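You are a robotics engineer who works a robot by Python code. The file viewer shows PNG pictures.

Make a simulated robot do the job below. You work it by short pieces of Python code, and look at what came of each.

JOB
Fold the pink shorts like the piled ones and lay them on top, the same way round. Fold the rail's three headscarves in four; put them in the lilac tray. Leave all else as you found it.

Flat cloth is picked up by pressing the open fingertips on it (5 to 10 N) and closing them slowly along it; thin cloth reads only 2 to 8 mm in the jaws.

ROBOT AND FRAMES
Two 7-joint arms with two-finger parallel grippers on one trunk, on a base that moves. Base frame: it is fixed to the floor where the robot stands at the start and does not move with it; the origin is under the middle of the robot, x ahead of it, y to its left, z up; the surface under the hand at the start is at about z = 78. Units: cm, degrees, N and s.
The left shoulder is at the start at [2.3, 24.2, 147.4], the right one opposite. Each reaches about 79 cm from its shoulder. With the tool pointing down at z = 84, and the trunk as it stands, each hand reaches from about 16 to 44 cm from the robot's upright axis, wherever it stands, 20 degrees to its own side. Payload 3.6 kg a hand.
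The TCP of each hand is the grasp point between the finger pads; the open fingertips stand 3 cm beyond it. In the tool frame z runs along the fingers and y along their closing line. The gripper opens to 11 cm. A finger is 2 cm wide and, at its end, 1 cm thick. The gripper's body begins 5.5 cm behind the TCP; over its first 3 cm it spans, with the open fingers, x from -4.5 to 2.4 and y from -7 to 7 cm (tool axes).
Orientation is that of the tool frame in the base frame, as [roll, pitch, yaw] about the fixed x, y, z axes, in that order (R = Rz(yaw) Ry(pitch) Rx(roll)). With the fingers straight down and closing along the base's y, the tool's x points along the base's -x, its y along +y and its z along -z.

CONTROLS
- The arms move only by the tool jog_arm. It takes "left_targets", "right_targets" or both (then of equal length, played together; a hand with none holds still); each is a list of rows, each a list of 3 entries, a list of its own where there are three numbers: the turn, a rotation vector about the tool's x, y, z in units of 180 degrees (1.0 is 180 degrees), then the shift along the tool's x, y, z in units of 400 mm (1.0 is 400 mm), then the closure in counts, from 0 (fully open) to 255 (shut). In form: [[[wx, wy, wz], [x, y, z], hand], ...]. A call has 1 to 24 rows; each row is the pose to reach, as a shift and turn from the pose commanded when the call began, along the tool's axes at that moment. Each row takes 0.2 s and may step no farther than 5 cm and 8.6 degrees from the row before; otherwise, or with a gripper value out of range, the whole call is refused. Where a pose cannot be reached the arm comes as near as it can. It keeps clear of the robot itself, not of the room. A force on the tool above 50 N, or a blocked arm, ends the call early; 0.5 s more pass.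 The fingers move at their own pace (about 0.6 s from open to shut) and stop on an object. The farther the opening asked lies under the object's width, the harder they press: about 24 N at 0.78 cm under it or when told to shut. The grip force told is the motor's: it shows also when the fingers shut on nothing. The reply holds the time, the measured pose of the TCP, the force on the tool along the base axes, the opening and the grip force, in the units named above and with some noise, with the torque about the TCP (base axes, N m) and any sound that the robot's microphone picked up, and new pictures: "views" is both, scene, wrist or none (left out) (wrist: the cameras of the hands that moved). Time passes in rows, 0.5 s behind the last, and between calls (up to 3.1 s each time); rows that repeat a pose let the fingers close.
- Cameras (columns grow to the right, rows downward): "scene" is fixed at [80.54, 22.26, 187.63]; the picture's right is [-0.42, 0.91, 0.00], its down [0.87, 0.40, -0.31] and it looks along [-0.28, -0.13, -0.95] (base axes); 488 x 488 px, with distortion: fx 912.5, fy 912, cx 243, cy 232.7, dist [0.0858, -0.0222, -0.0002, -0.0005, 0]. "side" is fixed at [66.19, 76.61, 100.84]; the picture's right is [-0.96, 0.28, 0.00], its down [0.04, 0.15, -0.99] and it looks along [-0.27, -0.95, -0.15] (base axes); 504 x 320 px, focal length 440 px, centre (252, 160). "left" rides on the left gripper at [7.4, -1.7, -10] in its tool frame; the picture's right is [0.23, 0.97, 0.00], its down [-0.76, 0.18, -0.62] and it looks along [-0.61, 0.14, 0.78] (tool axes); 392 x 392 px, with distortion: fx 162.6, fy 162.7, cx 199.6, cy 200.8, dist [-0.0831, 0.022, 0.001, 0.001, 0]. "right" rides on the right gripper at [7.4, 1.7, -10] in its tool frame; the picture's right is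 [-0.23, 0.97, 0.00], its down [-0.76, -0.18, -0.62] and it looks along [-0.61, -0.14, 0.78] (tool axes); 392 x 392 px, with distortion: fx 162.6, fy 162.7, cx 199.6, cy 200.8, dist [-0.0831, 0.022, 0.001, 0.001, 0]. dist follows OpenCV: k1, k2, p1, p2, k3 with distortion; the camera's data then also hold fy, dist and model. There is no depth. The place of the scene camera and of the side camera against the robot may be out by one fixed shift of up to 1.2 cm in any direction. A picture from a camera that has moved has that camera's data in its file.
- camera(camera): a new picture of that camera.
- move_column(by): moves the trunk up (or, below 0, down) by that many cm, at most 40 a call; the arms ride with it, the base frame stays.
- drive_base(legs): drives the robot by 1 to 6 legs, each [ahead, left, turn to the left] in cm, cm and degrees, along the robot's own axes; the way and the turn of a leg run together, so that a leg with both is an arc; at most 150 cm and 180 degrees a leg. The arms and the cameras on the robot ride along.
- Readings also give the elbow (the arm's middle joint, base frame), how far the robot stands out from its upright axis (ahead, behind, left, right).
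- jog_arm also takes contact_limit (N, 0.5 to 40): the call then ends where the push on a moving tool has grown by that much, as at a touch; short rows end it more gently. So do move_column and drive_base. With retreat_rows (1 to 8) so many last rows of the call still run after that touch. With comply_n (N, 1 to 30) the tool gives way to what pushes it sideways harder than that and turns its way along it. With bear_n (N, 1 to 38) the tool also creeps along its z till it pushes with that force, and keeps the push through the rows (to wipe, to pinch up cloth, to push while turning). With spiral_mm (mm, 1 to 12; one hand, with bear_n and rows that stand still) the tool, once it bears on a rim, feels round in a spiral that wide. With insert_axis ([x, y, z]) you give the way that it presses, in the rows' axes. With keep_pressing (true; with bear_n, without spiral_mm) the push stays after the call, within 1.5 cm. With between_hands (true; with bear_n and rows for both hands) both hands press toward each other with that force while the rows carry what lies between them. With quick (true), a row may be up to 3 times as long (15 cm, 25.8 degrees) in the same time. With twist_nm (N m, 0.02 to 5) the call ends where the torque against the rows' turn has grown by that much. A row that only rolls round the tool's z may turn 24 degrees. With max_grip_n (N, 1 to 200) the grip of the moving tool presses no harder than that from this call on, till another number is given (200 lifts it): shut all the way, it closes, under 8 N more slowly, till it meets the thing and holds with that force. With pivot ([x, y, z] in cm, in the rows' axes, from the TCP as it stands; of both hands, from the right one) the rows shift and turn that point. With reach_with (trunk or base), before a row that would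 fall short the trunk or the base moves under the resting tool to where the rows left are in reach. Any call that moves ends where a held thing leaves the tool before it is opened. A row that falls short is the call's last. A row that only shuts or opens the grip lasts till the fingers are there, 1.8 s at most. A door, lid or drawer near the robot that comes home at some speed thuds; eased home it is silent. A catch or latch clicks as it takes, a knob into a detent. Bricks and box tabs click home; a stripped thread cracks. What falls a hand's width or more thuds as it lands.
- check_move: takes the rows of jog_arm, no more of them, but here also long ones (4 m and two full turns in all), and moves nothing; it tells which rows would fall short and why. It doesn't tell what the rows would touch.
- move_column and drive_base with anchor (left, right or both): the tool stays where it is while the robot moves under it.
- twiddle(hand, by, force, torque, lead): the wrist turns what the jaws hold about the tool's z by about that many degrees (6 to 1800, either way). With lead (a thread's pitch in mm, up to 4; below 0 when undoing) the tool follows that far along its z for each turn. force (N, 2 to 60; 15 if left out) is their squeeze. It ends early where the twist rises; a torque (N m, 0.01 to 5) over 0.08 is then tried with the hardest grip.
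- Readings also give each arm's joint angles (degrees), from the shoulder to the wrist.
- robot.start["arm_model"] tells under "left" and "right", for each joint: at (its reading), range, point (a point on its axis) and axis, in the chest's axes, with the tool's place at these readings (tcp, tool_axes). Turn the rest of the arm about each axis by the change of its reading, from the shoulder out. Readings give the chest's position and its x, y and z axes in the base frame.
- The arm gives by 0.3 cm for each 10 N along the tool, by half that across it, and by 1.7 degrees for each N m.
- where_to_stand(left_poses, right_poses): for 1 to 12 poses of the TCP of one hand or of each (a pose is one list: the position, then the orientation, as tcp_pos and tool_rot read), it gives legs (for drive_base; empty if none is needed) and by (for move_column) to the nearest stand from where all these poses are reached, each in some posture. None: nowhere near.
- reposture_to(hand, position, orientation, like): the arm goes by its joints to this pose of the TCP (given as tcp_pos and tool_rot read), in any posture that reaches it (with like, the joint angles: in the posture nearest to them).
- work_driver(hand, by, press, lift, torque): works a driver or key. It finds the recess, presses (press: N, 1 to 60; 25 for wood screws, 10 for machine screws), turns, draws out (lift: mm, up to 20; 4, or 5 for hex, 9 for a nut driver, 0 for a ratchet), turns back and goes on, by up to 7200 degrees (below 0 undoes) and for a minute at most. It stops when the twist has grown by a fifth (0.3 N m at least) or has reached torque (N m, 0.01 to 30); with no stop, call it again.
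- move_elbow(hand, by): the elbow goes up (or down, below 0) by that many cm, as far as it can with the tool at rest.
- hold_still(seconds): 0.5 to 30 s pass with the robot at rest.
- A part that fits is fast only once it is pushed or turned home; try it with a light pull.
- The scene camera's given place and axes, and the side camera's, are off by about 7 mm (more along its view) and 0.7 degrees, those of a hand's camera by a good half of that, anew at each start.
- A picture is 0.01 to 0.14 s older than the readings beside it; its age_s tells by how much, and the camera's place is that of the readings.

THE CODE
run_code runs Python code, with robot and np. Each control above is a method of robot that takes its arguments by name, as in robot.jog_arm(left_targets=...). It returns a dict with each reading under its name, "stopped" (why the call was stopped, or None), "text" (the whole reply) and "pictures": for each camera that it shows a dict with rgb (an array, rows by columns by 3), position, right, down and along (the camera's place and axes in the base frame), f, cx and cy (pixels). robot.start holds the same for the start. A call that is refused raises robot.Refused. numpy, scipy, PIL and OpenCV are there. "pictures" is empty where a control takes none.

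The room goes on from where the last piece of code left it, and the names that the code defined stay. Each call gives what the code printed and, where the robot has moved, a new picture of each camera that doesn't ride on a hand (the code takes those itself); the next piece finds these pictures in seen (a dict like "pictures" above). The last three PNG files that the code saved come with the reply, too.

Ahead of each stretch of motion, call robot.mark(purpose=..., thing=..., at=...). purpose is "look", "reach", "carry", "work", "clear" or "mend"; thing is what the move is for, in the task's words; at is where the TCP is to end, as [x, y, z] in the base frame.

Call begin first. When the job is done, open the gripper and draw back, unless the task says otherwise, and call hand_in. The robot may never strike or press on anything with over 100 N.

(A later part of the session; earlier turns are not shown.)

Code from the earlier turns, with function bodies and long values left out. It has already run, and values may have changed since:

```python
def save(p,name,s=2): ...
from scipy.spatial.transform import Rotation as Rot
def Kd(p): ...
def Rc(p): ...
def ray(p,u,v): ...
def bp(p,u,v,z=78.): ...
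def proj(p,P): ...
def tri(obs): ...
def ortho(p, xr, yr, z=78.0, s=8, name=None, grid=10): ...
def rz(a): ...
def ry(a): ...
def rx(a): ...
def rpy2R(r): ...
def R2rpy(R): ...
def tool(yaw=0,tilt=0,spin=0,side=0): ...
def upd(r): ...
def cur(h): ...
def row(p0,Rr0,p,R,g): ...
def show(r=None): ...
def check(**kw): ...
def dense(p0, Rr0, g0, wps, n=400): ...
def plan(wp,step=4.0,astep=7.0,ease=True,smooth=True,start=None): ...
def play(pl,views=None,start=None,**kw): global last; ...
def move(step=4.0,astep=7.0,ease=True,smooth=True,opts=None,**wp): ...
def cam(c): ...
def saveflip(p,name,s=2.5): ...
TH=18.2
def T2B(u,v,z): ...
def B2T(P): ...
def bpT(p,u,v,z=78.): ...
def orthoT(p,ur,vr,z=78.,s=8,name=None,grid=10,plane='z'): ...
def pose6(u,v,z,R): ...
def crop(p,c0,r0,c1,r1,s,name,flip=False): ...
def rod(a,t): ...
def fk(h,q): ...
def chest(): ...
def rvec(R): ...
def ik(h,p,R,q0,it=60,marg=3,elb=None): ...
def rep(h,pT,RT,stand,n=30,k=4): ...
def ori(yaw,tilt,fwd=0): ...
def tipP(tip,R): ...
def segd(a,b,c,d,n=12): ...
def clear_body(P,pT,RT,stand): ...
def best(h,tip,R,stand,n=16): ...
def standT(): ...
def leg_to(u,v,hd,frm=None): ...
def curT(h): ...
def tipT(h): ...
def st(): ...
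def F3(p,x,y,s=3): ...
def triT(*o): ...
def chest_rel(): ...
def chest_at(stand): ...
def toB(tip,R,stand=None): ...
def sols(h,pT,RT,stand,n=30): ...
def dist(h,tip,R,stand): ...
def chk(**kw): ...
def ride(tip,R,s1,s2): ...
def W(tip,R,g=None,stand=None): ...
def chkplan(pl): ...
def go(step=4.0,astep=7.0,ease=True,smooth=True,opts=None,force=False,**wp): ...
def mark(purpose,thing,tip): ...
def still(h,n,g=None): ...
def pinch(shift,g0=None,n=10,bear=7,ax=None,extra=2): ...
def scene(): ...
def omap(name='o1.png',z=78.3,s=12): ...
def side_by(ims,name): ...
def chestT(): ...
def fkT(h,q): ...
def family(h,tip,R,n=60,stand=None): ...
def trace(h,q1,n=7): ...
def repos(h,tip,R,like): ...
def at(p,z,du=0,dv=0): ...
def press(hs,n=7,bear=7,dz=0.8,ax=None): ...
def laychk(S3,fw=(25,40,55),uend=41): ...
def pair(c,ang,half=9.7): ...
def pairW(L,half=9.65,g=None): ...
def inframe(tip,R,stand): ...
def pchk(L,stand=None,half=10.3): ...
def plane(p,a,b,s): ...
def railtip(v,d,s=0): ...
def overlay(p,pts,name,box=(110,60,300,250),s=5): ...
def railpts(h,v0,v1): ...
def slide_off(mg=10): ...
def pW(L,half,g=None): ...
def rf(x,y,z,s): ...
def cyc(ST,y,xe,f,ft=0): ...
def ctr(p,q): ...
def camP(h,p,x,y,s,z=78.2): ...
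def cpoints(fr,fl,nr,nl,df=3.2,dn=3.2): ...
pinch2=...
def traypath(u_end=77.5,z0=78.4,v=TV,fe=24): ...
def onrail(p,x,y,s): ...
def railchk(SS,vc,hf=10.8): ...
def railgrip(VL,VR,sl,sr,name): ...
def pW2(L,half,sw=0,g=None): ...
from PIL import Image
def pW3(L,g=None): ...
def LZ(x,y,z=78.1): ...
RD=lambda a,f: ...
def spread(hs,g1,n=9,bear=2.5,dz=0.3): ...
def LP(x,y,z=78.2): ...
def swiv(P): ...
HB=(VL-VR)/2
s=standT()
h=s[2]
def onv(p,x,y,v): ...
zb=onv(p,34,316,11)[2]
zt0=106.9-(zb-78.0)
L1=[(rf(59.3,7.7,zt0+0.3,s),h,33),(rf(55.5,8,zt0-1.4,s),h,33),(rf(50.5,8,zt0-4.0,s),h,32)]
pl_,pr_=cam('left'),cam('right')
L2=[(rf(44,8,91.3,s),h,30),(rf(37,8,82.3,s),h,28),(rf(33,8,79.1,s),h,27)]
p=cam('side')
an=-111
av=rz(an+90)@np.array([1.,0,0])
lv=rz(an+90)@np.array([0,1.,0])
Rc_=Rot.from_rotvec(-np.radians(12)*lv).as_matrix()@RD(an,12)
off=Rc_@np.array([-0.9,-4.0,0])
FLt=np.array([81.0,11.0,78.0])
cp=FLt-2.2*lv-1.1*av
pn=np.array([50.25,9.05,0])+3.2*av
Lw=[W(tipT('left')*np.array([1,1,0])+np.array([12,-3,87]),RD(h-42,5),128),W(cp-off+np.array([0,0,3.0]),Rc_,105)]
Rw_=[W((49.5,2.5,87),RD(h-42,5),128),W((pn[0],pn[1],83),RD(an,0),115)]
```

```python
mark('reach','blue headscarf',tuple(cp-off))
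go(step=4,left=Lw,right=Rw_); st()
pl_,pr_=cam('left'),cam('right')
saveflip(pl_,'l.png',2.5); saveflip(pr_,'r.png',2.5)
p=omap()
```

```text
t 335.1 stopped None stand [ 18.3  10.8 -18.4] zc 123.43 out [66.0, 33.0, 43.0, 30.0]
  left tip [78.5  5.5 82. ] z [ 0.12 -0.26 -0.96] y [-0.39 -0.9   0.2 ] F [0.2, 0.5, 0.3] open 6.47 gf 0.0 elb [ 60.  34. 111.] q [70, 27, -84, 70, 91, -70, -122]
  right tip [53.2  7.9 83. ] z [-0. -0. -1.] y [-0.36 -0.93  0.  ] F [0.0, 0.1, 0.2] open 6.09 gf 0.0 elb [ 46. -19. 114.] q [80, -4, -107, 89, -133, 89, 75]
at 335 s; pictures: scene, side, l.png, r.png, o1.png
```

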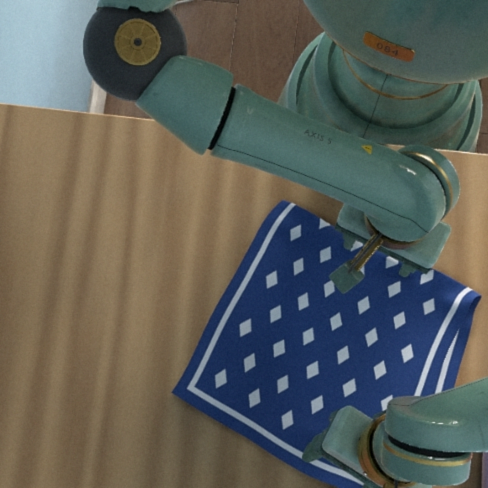

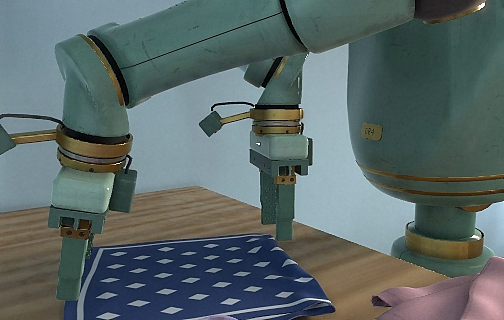

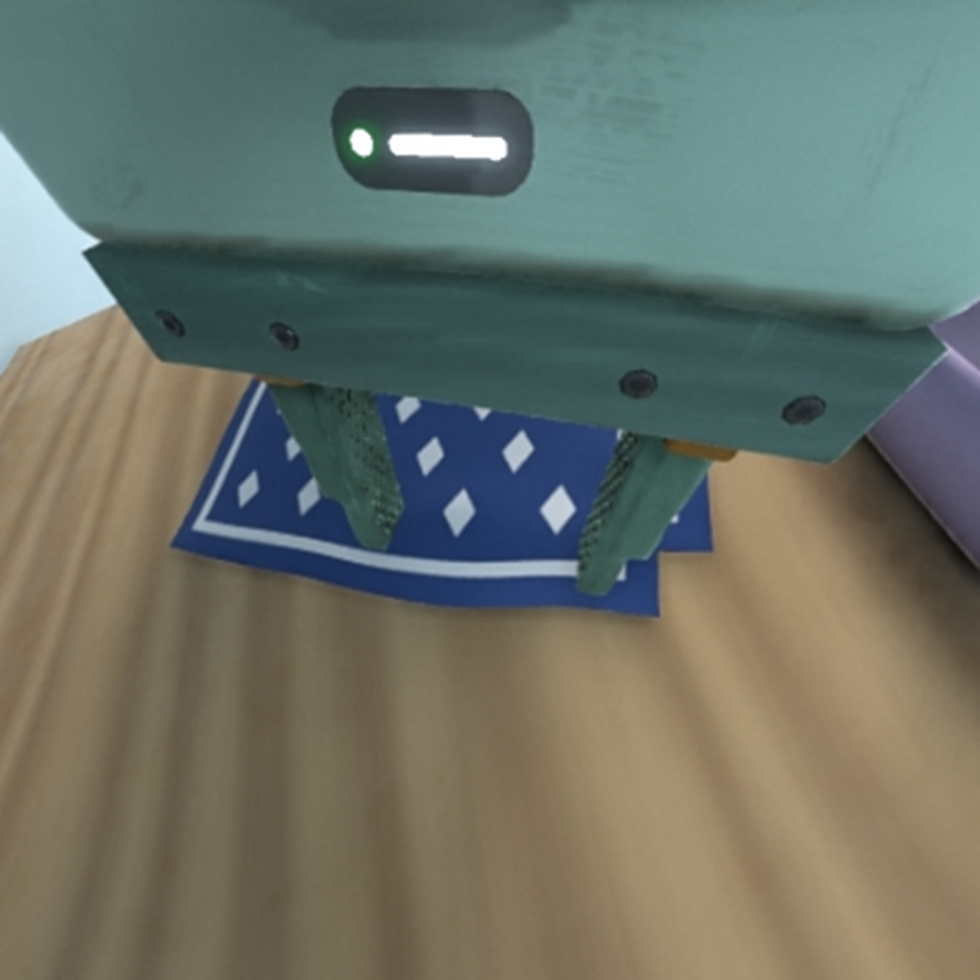

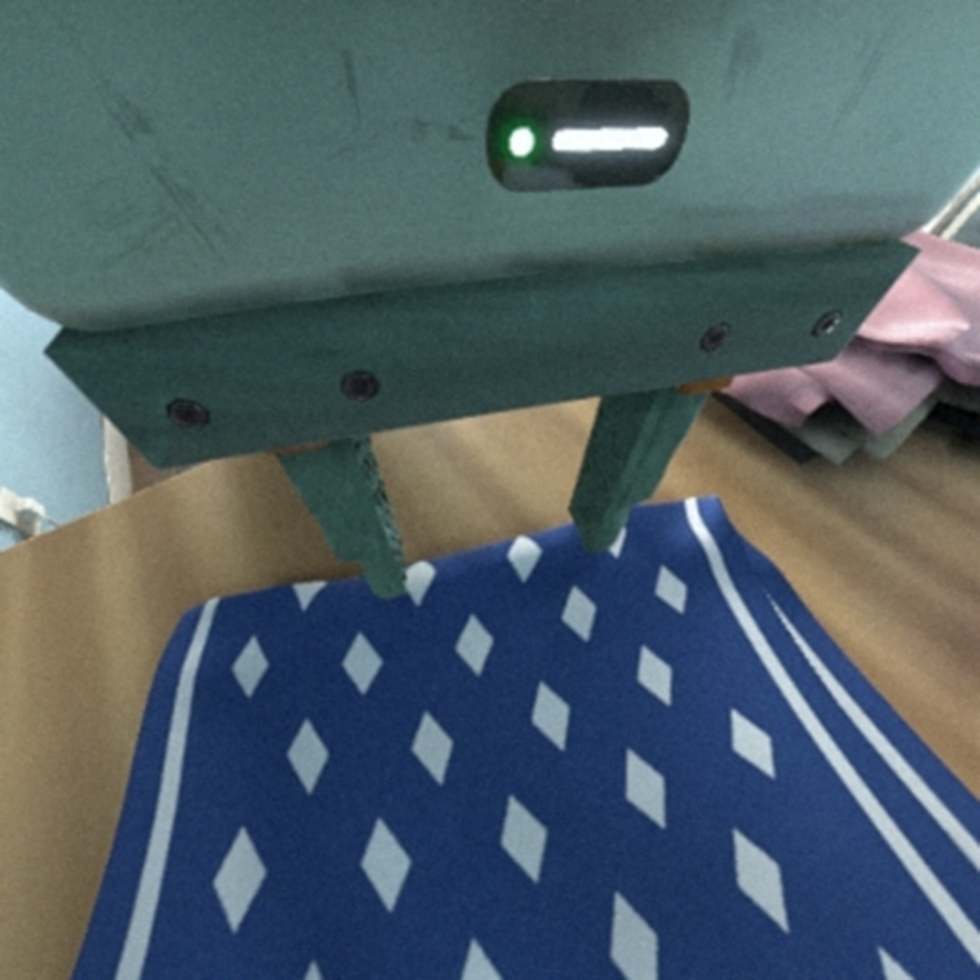

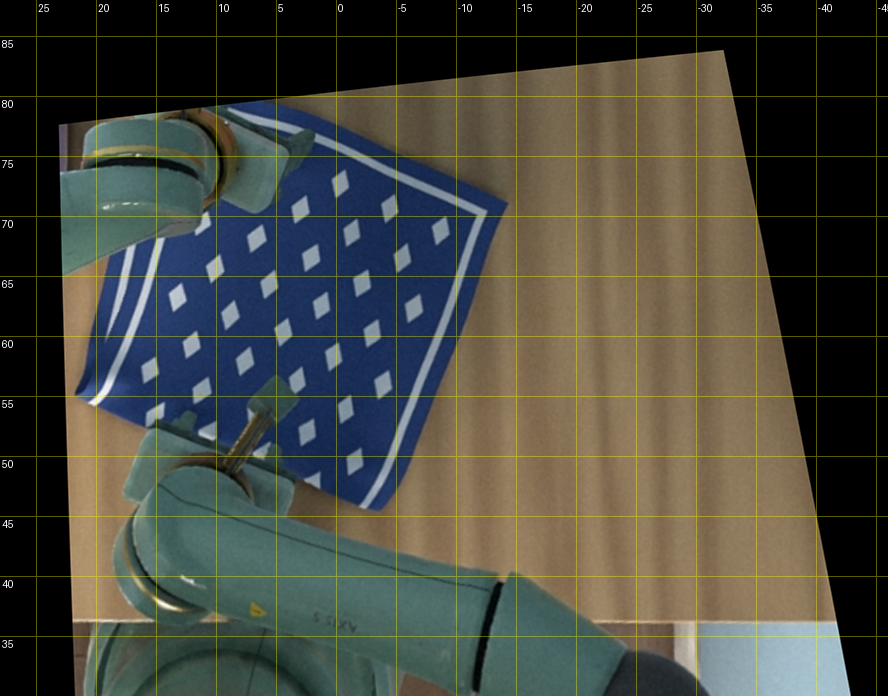

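```python
FLt=camP('left',pl_,659,617,2.5,78.0); FLl=camP('left',pl_,713,551,2.5,78.0); FRt=camP('left',pl_,170,546,2.5,78.1); X=camP('left',pl_,660,551,2.5,78.0)
print(FLt,FLl,FRt,X,'offset along/lat',(FLl-FLt)@av,(FLl-FLt)@lv,'width',np.linalg.norm(FLt-FRt))
NR=camP('right',pr_,183,612,2.5,78.5); NL=camP('right',pr_,719,497,2.5,78.6); print(NR,NL,np.linalg.norm(NL-NR))
```

```text
[81.8790222  11.10013732 78.03321621] [79.90079935 14.13199663 78.03321621] [ 72.19630216 -14.37052065  78.13321621] [79.33013204 12.10917996 78.03321621] offset along/lat -2.933351339349845 2.1215528418826968 width 27.249210717225377
[46.44173211 -4.40651034 78.50235618] [55.88976696 20.89583285 78.60235618] 27.00896024732037
at 335 s; pictures: none, as the robot has not moved
```

```python
cp=np.array([FLt[0],FLt[1],78.0])-1.7*lv-1.3*av
go(step=1.5,opts=dict(contact_limit=2.5),left=[W(cp-off+np.array([0,0,0.4]),Rc_)]); st()
mark('work','blue headscarf',tuple(cp-off+2.2*lv))
axd=[float(x) for x in curT('left')[1].T@np.array([0,0,-1.])]
press(['left'],n=4,bear=2.5,dz=0.4,ax=axd); st()
t0=tipT('left'); axd=[float(x) for x in curT('left')[1].T@np.array([0,0,-1.])]
go(step=0.6,opts=dict(bear_n=2.5,insert_axis=axd),left=[W(t0+2.25*lv-0.6*av,Rc_)]); st()
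pl_=cam('left'); saveflip(pl_,'l.png',2.5)
p=omap()
```

```text
t 336.8 stopped None stand [ 18.3  10.8 -18.4] zc 123.43 out [66.0, 33.0, 42.0, 30.0]
  left tip [79.3  6.1 79.4] z [ 0.12 -0.26 -0.96] y [-0.39 -0.9   0.2 ] F [0.2, 0.3, 0.2] open 6.47 gf 0.1 elb [ 60.  33. 110.] q [68, 25, -84, 63, 91, -67, -127]
  right tip [53.2  7.9 83. ] z [-0. -0. -1.] y [-0.36 -0.93  0.  ] F [0.0, 0.2, 0.3] open 6.09 gf 0.0 elb [ 46. -19. 114.] q [80, -4, -107, 89, -133, 89, 75]
t 337.8 stopped None stand [ 18.3  10.8 -18.4] zc 123.43 out [66.0, 33.0, 42.0, 30.0]
  left tip [79.4  6.1 78.8] z [ 0.12 -0.26 -0.96] y [-0.39 -0.9   0.2 ] F [-0.4, 0.3, 2.6] open 6.45 gf 0.0 elb [ 60.  33. 109.] q [68, 25, -84, 62, 90, -66, -128]
  right tip [53.2  7.9 83. ] z [-0. -0. -1.] y [-0.36 -0.93  0.  ] F [0.4, 0.2, 0.2] open 6.09 gf 0.1 elb [ 46. -19. 114.] q [80, -4, -107, 89, -133, 89, 75]
t 339.1 stopped None stand [ 18.3  10.8 -18.4] zc 123.43 out [66.0, 33.0, 43.0, 30.0]
  left tip [79.6  8.3 78.9] z [ 0.11 -0.27 -0.96] y [-0.39 -0.9   0.21] F [0.4, -0.6, 3.0] open 6.43 gf 0.1 elb [ 59.  35. 109.] q [67, 28, -83, 64, 92, -66, -131]
  right tip [53.2  7.9 83. ] z [-0. -0. -1.] y [-0.36 -0.93  0.  ] F [0.2, 0.3, 0.2] open 6.09 gf 0.1 elb [ 46. -19. 114.] q [80, -4, -107, 89, -133, 89, 75]
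at 339 s; pictures: scene, side, l.png, o1.png
```

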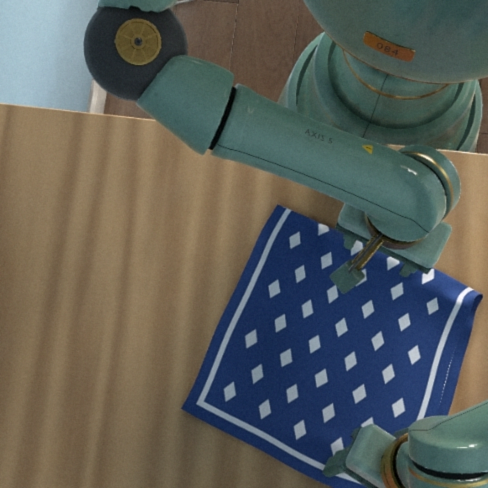

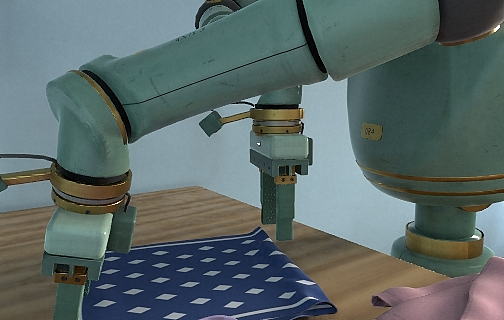

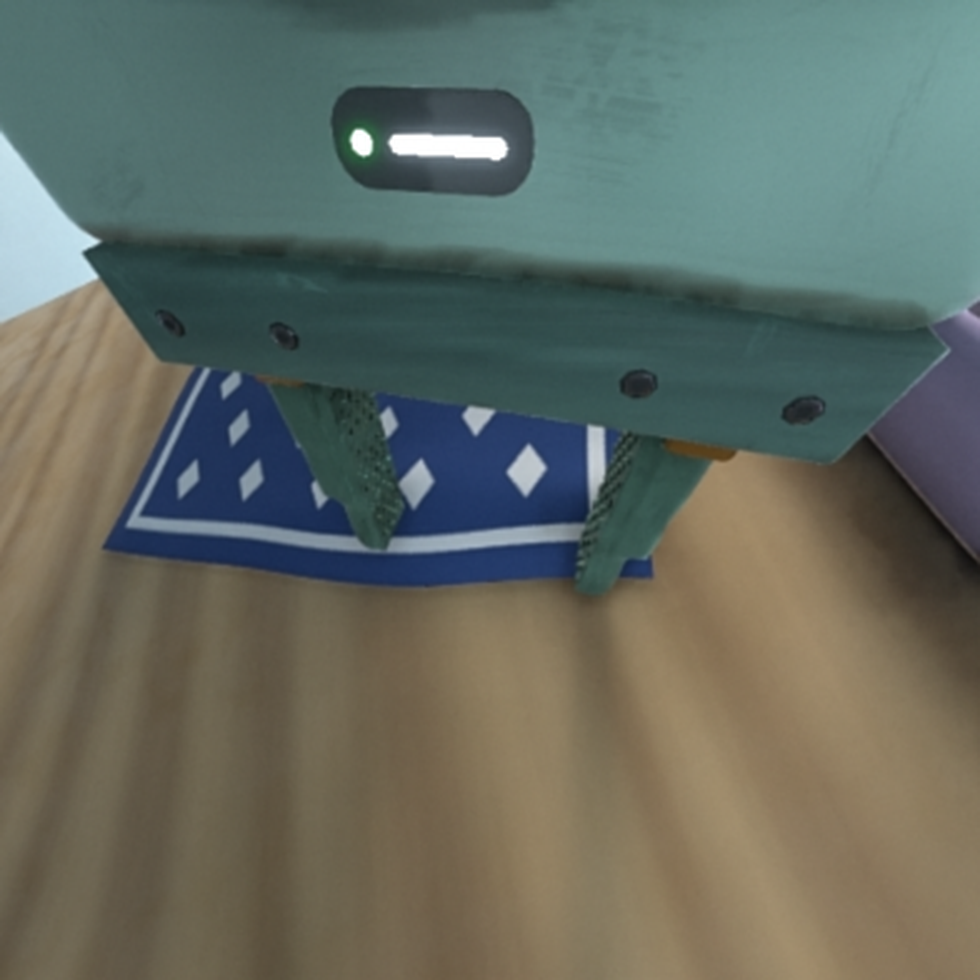

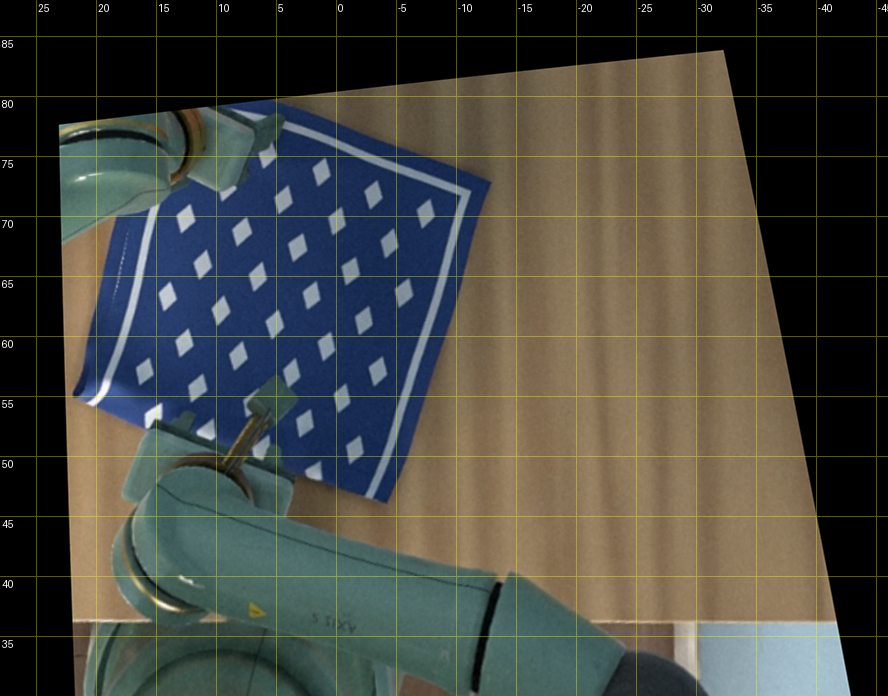

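```python
an=-107
mark('reach','blue headscarf',(73.4,1.9,78))
t0=tipT('left')
go(step=2.5,left=[W(t0+np.array([-0.3,-0.2,2.3]),Rc_),W((75.5,4,83),RD(an-1,3)),W((73.4,1.9,82.5),RD(an,0))],right=[W((53.4,7.8,83),RD(-110,0)),W((53.9,7.5,82.8),RD(-108,0)),W((54.2,7.3,82.5),RD(an,0),110)]); st()
pl_,pr_=cam('left'),cam('right')
saveflip(pl_,'l.png',2.5); saveflip(pr_,'r.png',2.5)
p=omap()
```

```text
t 340.7 stopped None stand [ 18.3  10.8 -18.4] zc 123.43 out [65.0, 33.0, 35.0, 30.0]
  left tip [73.4  1.9 82.4] z [ 0.  0. -1.] y [-0.29 -0.96 -0.  ] F [0.0, 0.5, 0.4] open 6.47 gf 0.0 elb [ 60.  27. 112.] q [75, 14, -90, 62, 101, -91, -101]
  right tip [54.2  7.2 82.5] z [-0. -0. -1.] y [-0.3  -0.96  0.  ] F [-0.1, 0.1, -0.2] open 6.38 gf 0.0 elb [ 46. -19. 114.] q [80, -4, -108, 88, -132, 87, 70]
at 341 s; pictures: scene, side, l.png, r.png, o1.png
```

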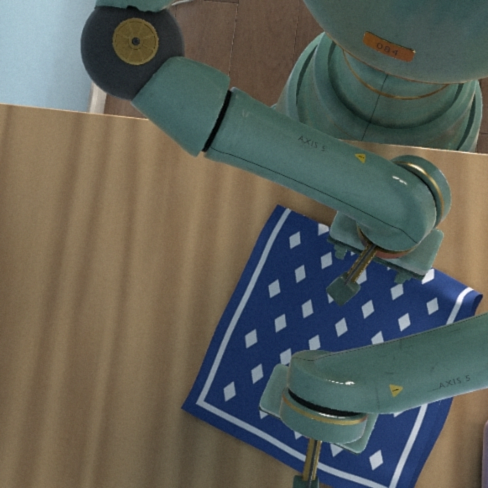

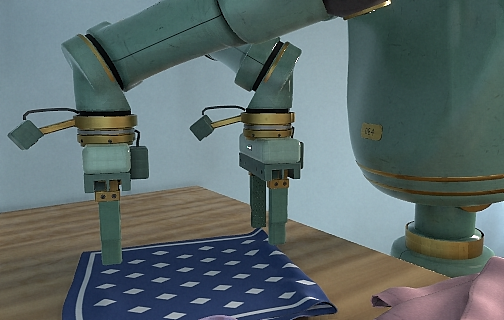

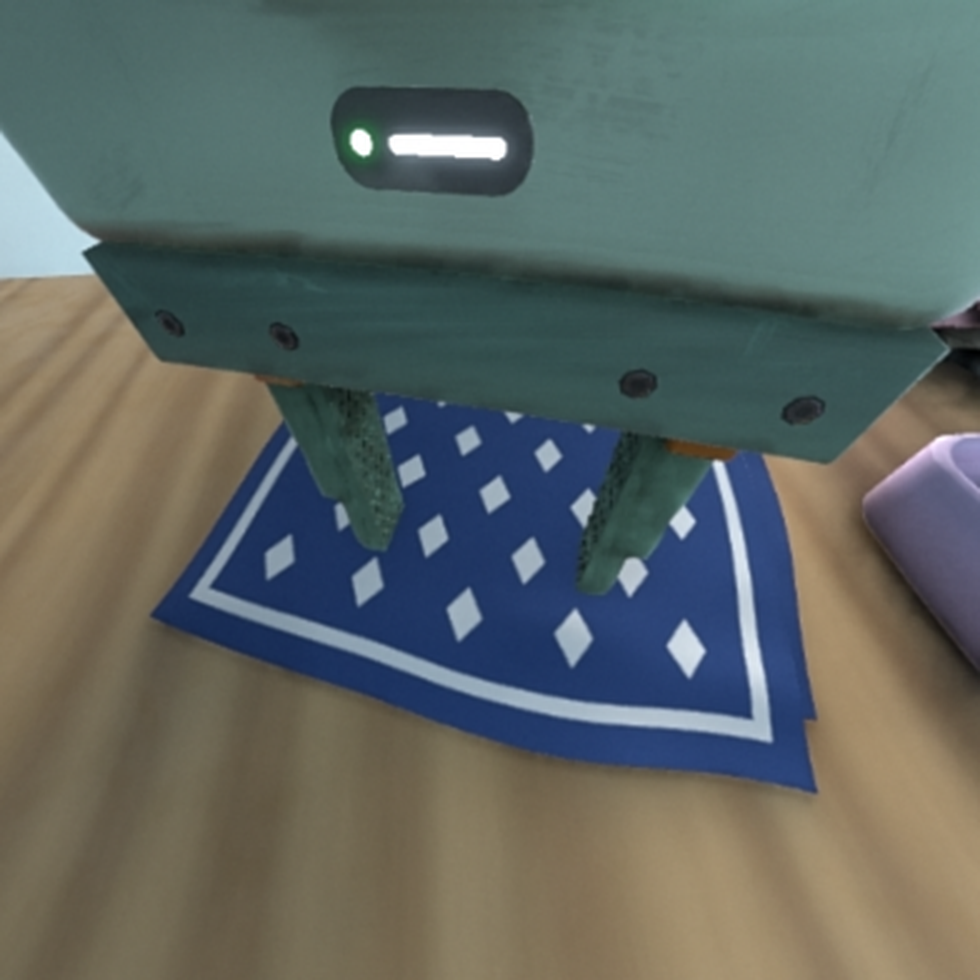

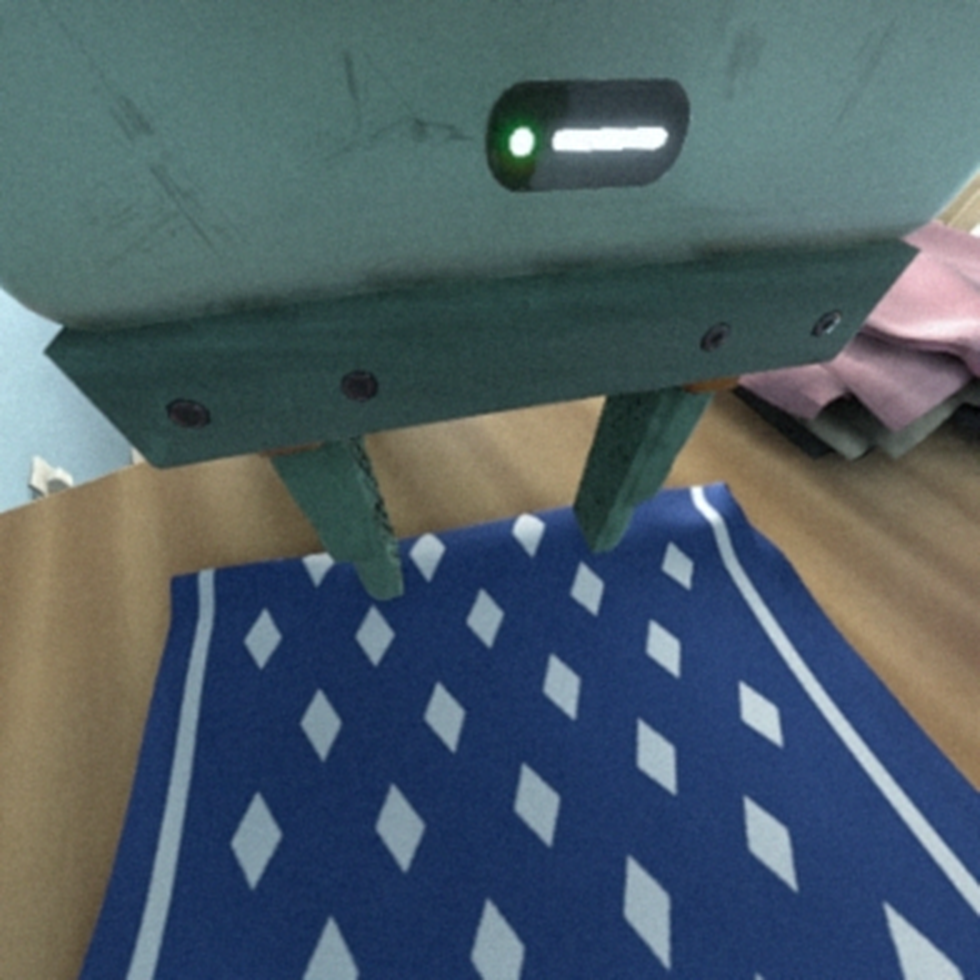

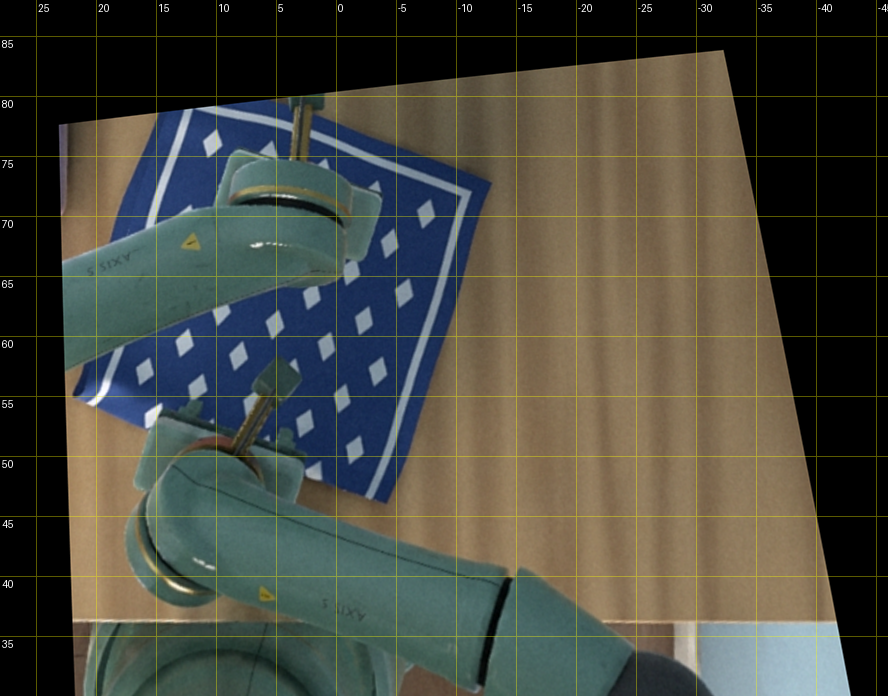

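```python
FLt=camP('left',pl_,817,793,2.5,78.0); FLl=camP('left',pl_,817,719,2.5,78.0); FRt=camP('left',pl_,151,615,2.5,78.0)
NR=camP('right',pr_,172,577,2.5,78.8); NL=camP('right',pr_,723,483,2.5,78.8)
print(FLt,FLl,FRt,NR,NL, 'diamond', camP('left',pl_,464,614,2.5,78.2), camP('right',pr_,484,618,2.5,78.3))
pf2,pn2=cpoints(FRt,FLt,NR,NL,df=5.0,dn=3.2); print(pf2,pn2,ctr(pf2,pn2))
d_=(pf2-pn2)/np.linalg.norm(pf2-pn2); l_=np.array([-d_[1],d_[0]]); print('lower FL offset',(FLl-FLt)[:2]@d_,(FLl-FLt)[:2]@l_)
```

```text
[81.98934478 13.2196302  77.99952876] [79.78213746 14.5470187  77.99952876] [ 73.80176063 -13.11206978  77.99952876] [46.80914607 -5.4008149  78.8       ] [55.74087771 20.53356321 78.8       ] diamond [74.46817235  0.97882368 78.19952876] [55.19764411  6.08011307 78.3       ]
[73.08350445  1.41179036] [54.35472277  6.69724766] (array([63.71911361,  4.05451901]), np.float64(-105.75961921689263), np.float64(9.730150587885376))
lower FL offset -2.484759038731361 0.6780095225971265
at 341 s; pictures: none, as the robot has not moved
```

```python
c,an,hf=ctr((73.2,1.7),(54.3,6.9)); print(c,an,hf)
go(step=2.0,opts=dict(contact_limit=8),**pW([((c[0],c[1],78.9),an,0)],hf,110)); st()
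mark('work','blue headscarf',(c[0],c[1],78))
press(['left','right'],n=6,bear=8,dz=0.75); st()
pinch2(n=11,bear=8,mg=20); st()
pl_,pr_=cam('left'),cam('right')
saveflip(pl_,'l.png',2.5); saveflip(pr_,'r.png',2.5)
p=cam('side'); Image.fromarray(p['rgb']).resize((1008,640),Image.LANCZOS).save('side.png')
```

```text
[63.75  4.3 ] -105.38329696688132 9.801147891956333
t 342.8 stopped None stand [ 18.3  10.8 -18.4] zc 123.43 out [65.0, 33.0, 34.0, 30.0]
  left tip [73.1  1.7 78.9] z [-0.   -0.01 -1.  ] y [-0.27 -0.96  0.01] F [0.1, 0.4, 0.2] open 6.47 gf 0.1 elb [ 59.  26. 110.] q [72, 11, -90, 56, 97, -86, -104]
  right tip [54.3  6.9 78.9] z [ 0.01  0.   -1.  ] y [-0.27 -0.96 -0.  ] F [-0.1, 0.4, 0.2] open 6.38 gf 0.1 elb [ 45. -18. 111.] q [76, -5, -110, 83, -134, 83, 68]
t 344.3 stopped None stand [ 18.3  10.8 -18.4] zc 123.4 out [65.0, 33.0, 33.0, 30.0]
  left tip [73.2  1.7 77.9] z [ 0. -0. -1.] y [-0.27 -0.96  0.  ] F [-1.3, 1.1, 8.0] open 6.22 gf 0.5 elb [ 59.  25. 110.] q [70, 10, -90, 54, 96, -85, -106]
  right tip [54.3  6.9 78. ] z [ 0.01 -0.   -1.  ] y [-0.26 -0.97 -0.  ] F [0.1, -0.6, 7.4] open 6.11 gf 0.8 elb [ 45. -18. 111.] q [75, -5, -111, 82, -134, 82, 68]
t 349.2 stopped None stand [ 18.3  10.8 -18.4] zc 123.41 out [65.0, 33.0, 33.0, 30.0]
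  left tip [73.2  1.7 77.9] z [ 0. -0. -1.] y [-0.27 -0.96  0.  ] F [-2.6, 2.1, 7.0] open 1.2 gf 18.3 elb [ 59.  25. 110.] q [70, 10, -89, 54, 96, -86, -106]
  right tip [54.3  7.  78. ] z [ 0.01  0.01 -1.  ] y [-0.27 -0.96 -0.01] F [1.9, -0.5, 9.5] open 0.36 gf 23.5 elb [ 45. -18. 111.] q [75, -5, -111, 82, -134, 82, 68]
at 349 s; pictures: scene, side, l.png, r.png, side.png
```

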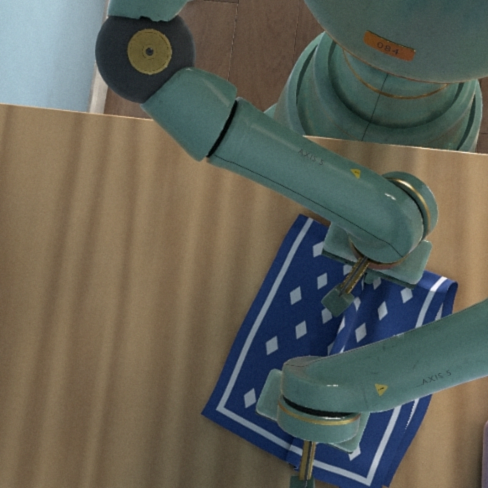

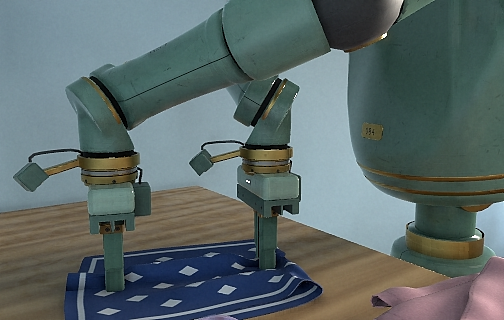

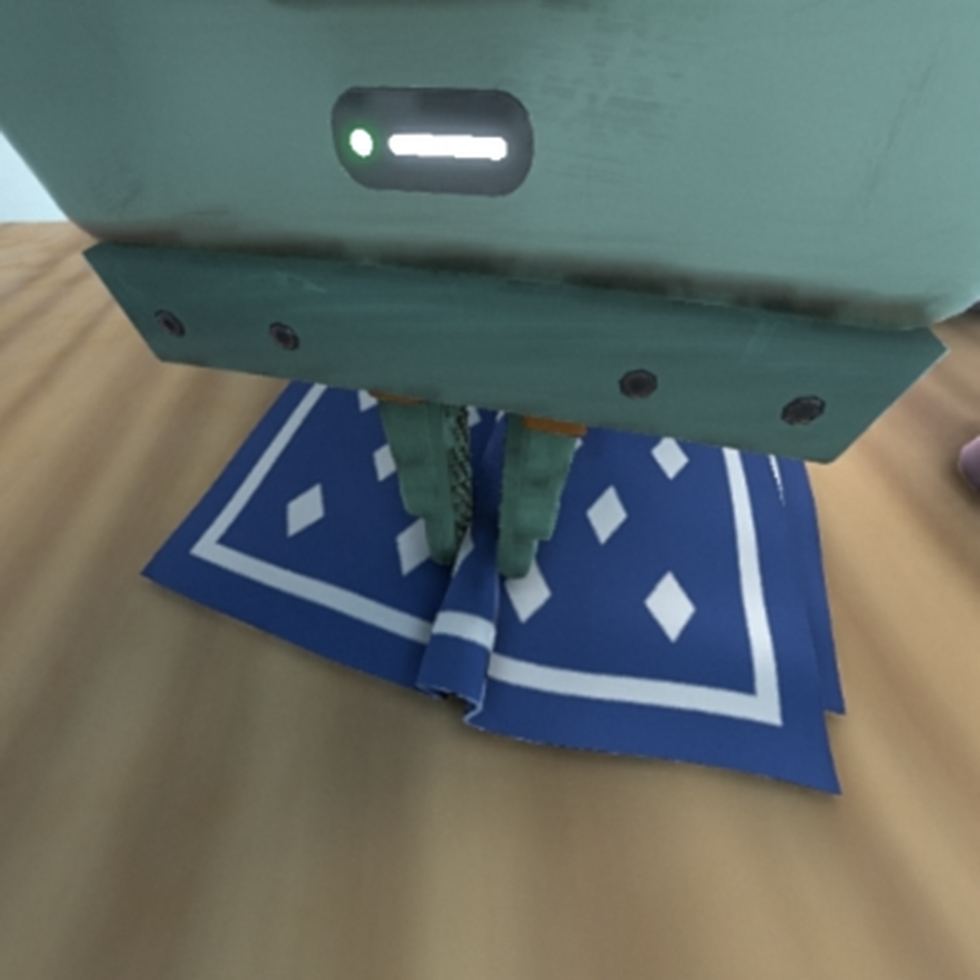

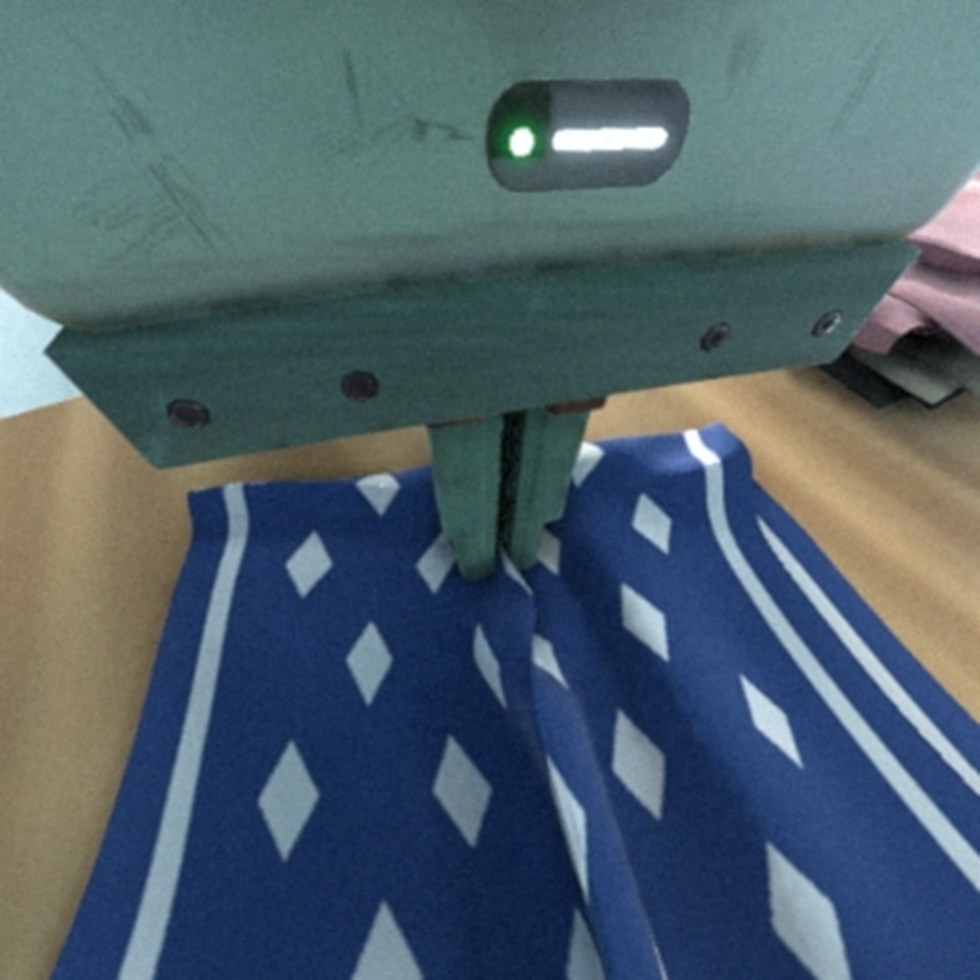

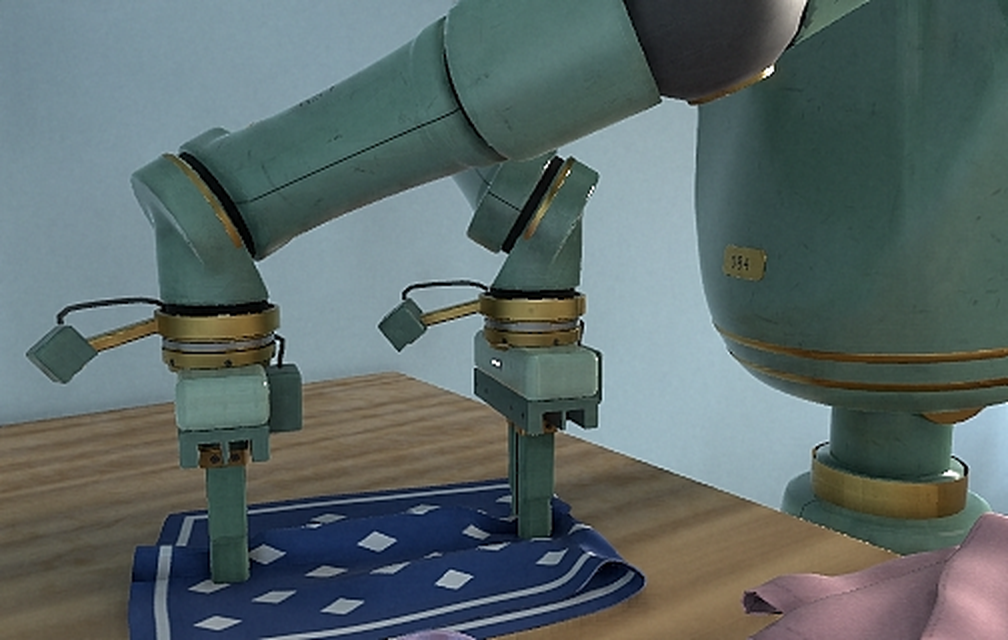

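```python
mark('work','blue headscarf',(c[0],c[1],93))
go(step=1.3,opts=dict(max_grip_n=24),**pW([((c[0],c[1],82),an,0)],hf)); st()
pl_,pr_=cam('left'),cam('right')
saveflip(pl_,'l.png',2.5); saveflip(pr_,'r.png',2.5)
p=cam('side'); Image.fromarray(p['rgb']).resize((1008,640),Image.LANCZOS).save('side.png')
print(camP('left',pl_,0,0,2.5)[:0])
```

```text
t 351.3 stopped None stand [ 18.3  10.8 -18.4] zc 123.43 out [65.0, 33.0, 35.0, 30.0]
  left tip [73.2  1.7 81.7] z [ 0. -0. -1.] y [-0.26 -0.96  0.  ] F [-1.0, 0.3, 0.1] open 1.07 gf 15.3 elb [ 60.  27. 111.] q [74, 13, -89, 61, 99, -91, -100]
  right tip [54.3  6.9 81.7] z [-0.   -0.01 -1.  ] y [-0.26 -0.96  0.01] F [1.2, 0.1, 0.5] open 0.29 gf 24.2 elb [ 46. -19. 113.] q [79, -4, -109, 87, -132, 86, 68]
[]
at 351 s; pictures: scene, side, l.png, r.png, side.png
```

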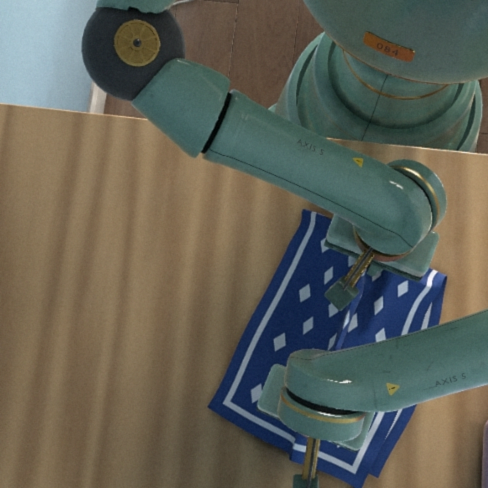

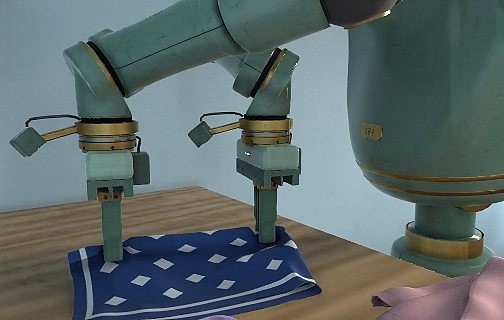

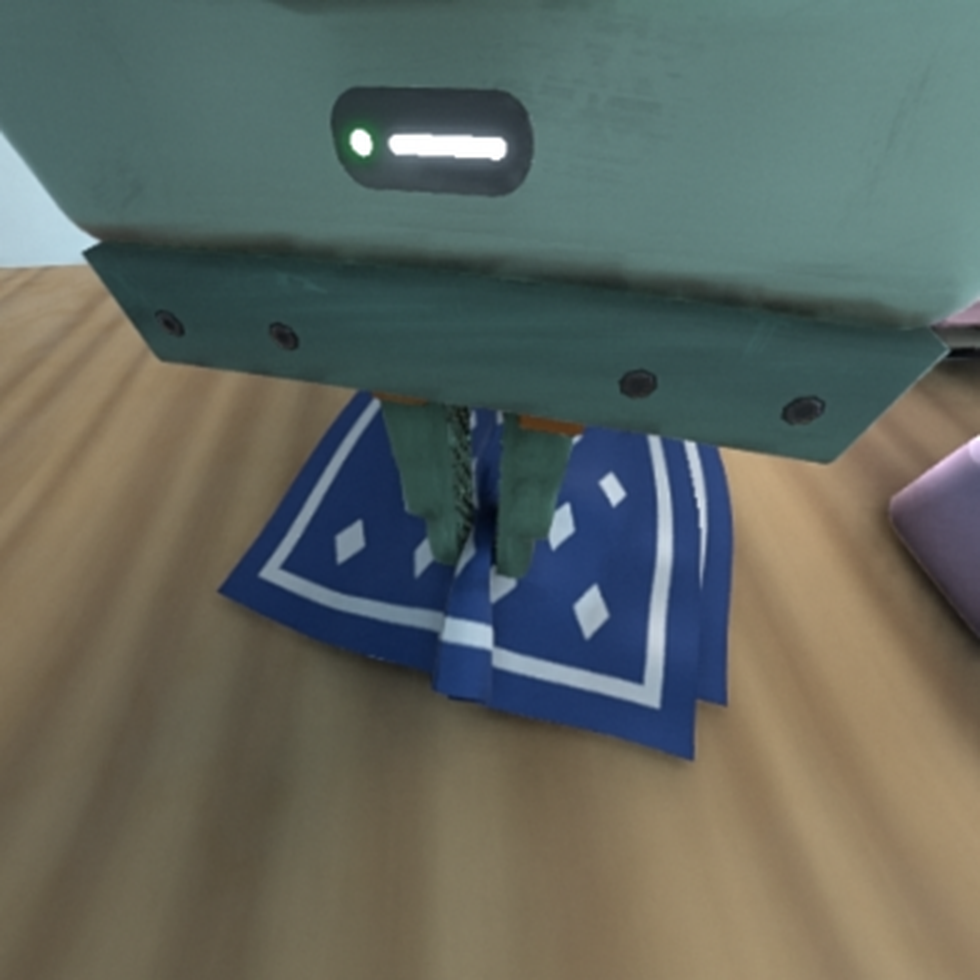

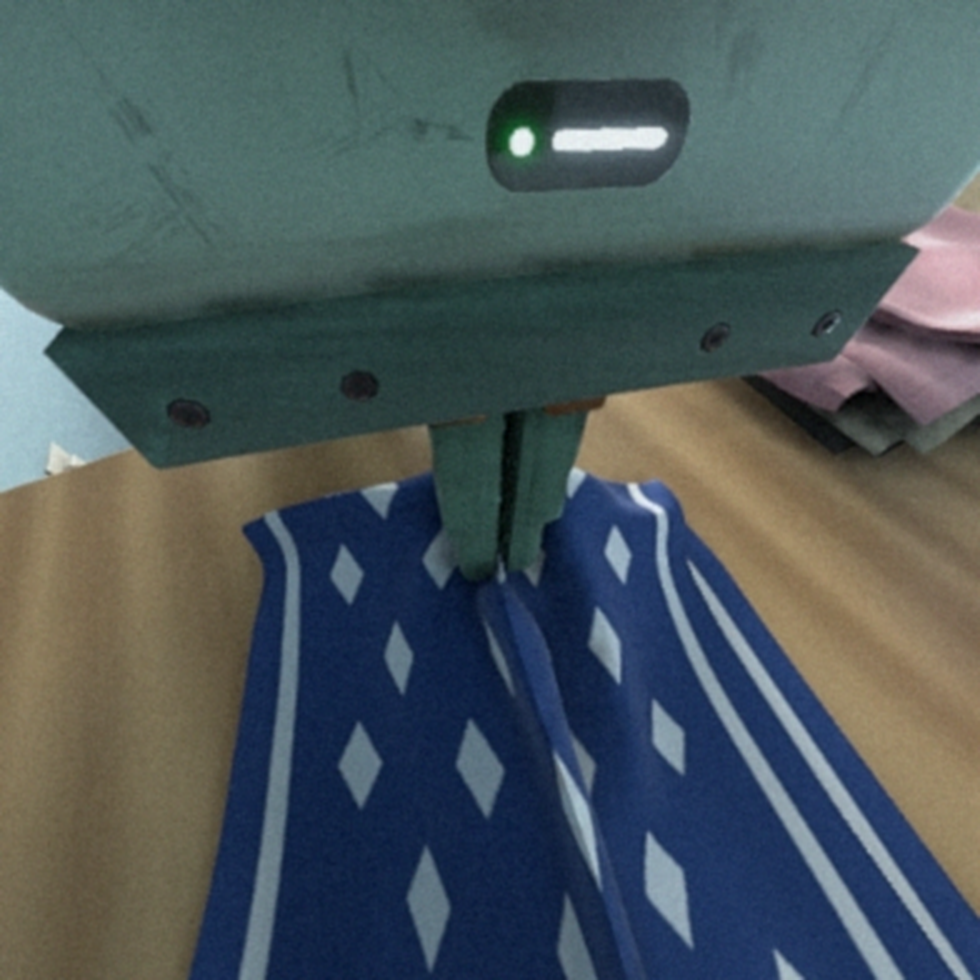

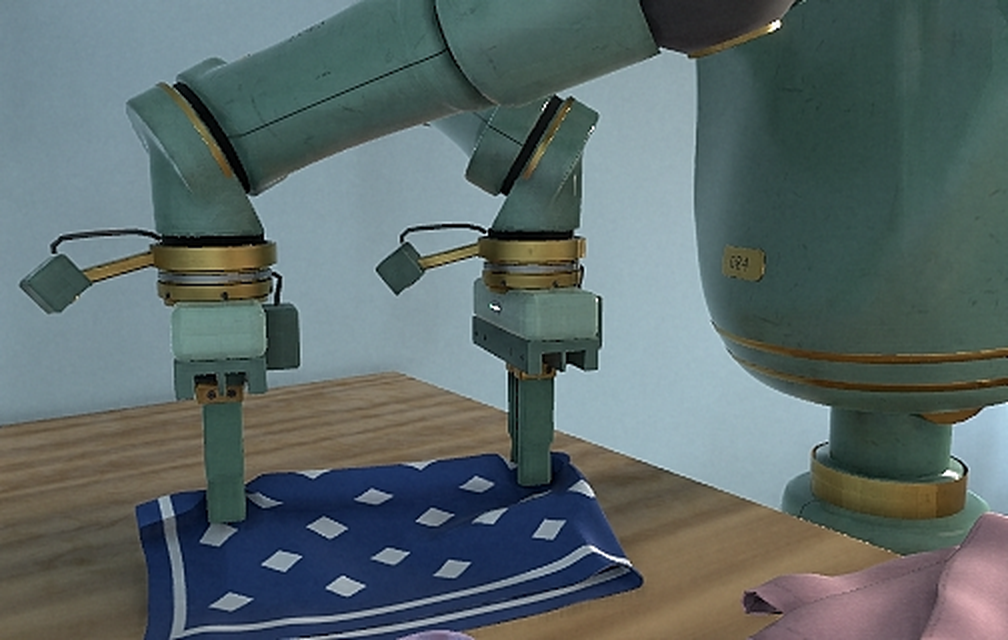

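```python
pq=dict(pl_); pq['position']=np.array(pl_['position'])-np.array([0,0,3.8])
a1,b1=camP('left',pq,845,714,2.5,78),camP('left',pq,840,795,2.5,78); a2,b2=camP('left',pl_,727,706,2.5,78),camP('left',pl_,694,760,2.5,78)
print('lower',a1,a2,'top',b1,b2)
if a1[1]-a2[1]>0.5:
    go(step=1.8,**pW([((c[0]-0.3,c[1],93.5),an,0)],hf-0.05)); st()
    pl_,pr_=cam('left'),cam('right')
    saveflip(pl_,'l.png',2); saveflip(pr_,'r.png',2)
    p=cam('side'); Image.fromarray(p['rgb']).resize((1008,640),Image.LANCZOS).save('side.png')
```

```text
lower [79.53049102 11.91667484 78.00029671] [78.63098677 10.59485066 78.00029671] top [81.32318099 10.66683536 78.00029671] [80.23255131  8.75216247 78.00029671]
t 353.4 stopped None stand [ 18.3  10.8 -18.4] zc 123.54 out [64.0, 33.0, 38.0, 30.0]
  left tip [72.9  1.8 93.5] z [-0. -0. -1.] y [-0.26 -0.96  0.  ] F [-0.5, 0.5, -0.2] open 1.07 gf 14.9 elb [ 62.  29. 118.] q [86, 18, -88, 74, 114, -104, -88]
  right tip [54.   6.8 93.4] z [-0.  0. -1.] y [-0.27 -0.96 -0.  ] F [1.1, 0.2, -0.1] open 0.29 gf 23.7 elb [ 47. -21. 121.] q [92, -1, -101, 98, -124, 96, 68]
at 354 s; pictures: scene, side, l.png, r.png, side.png
```

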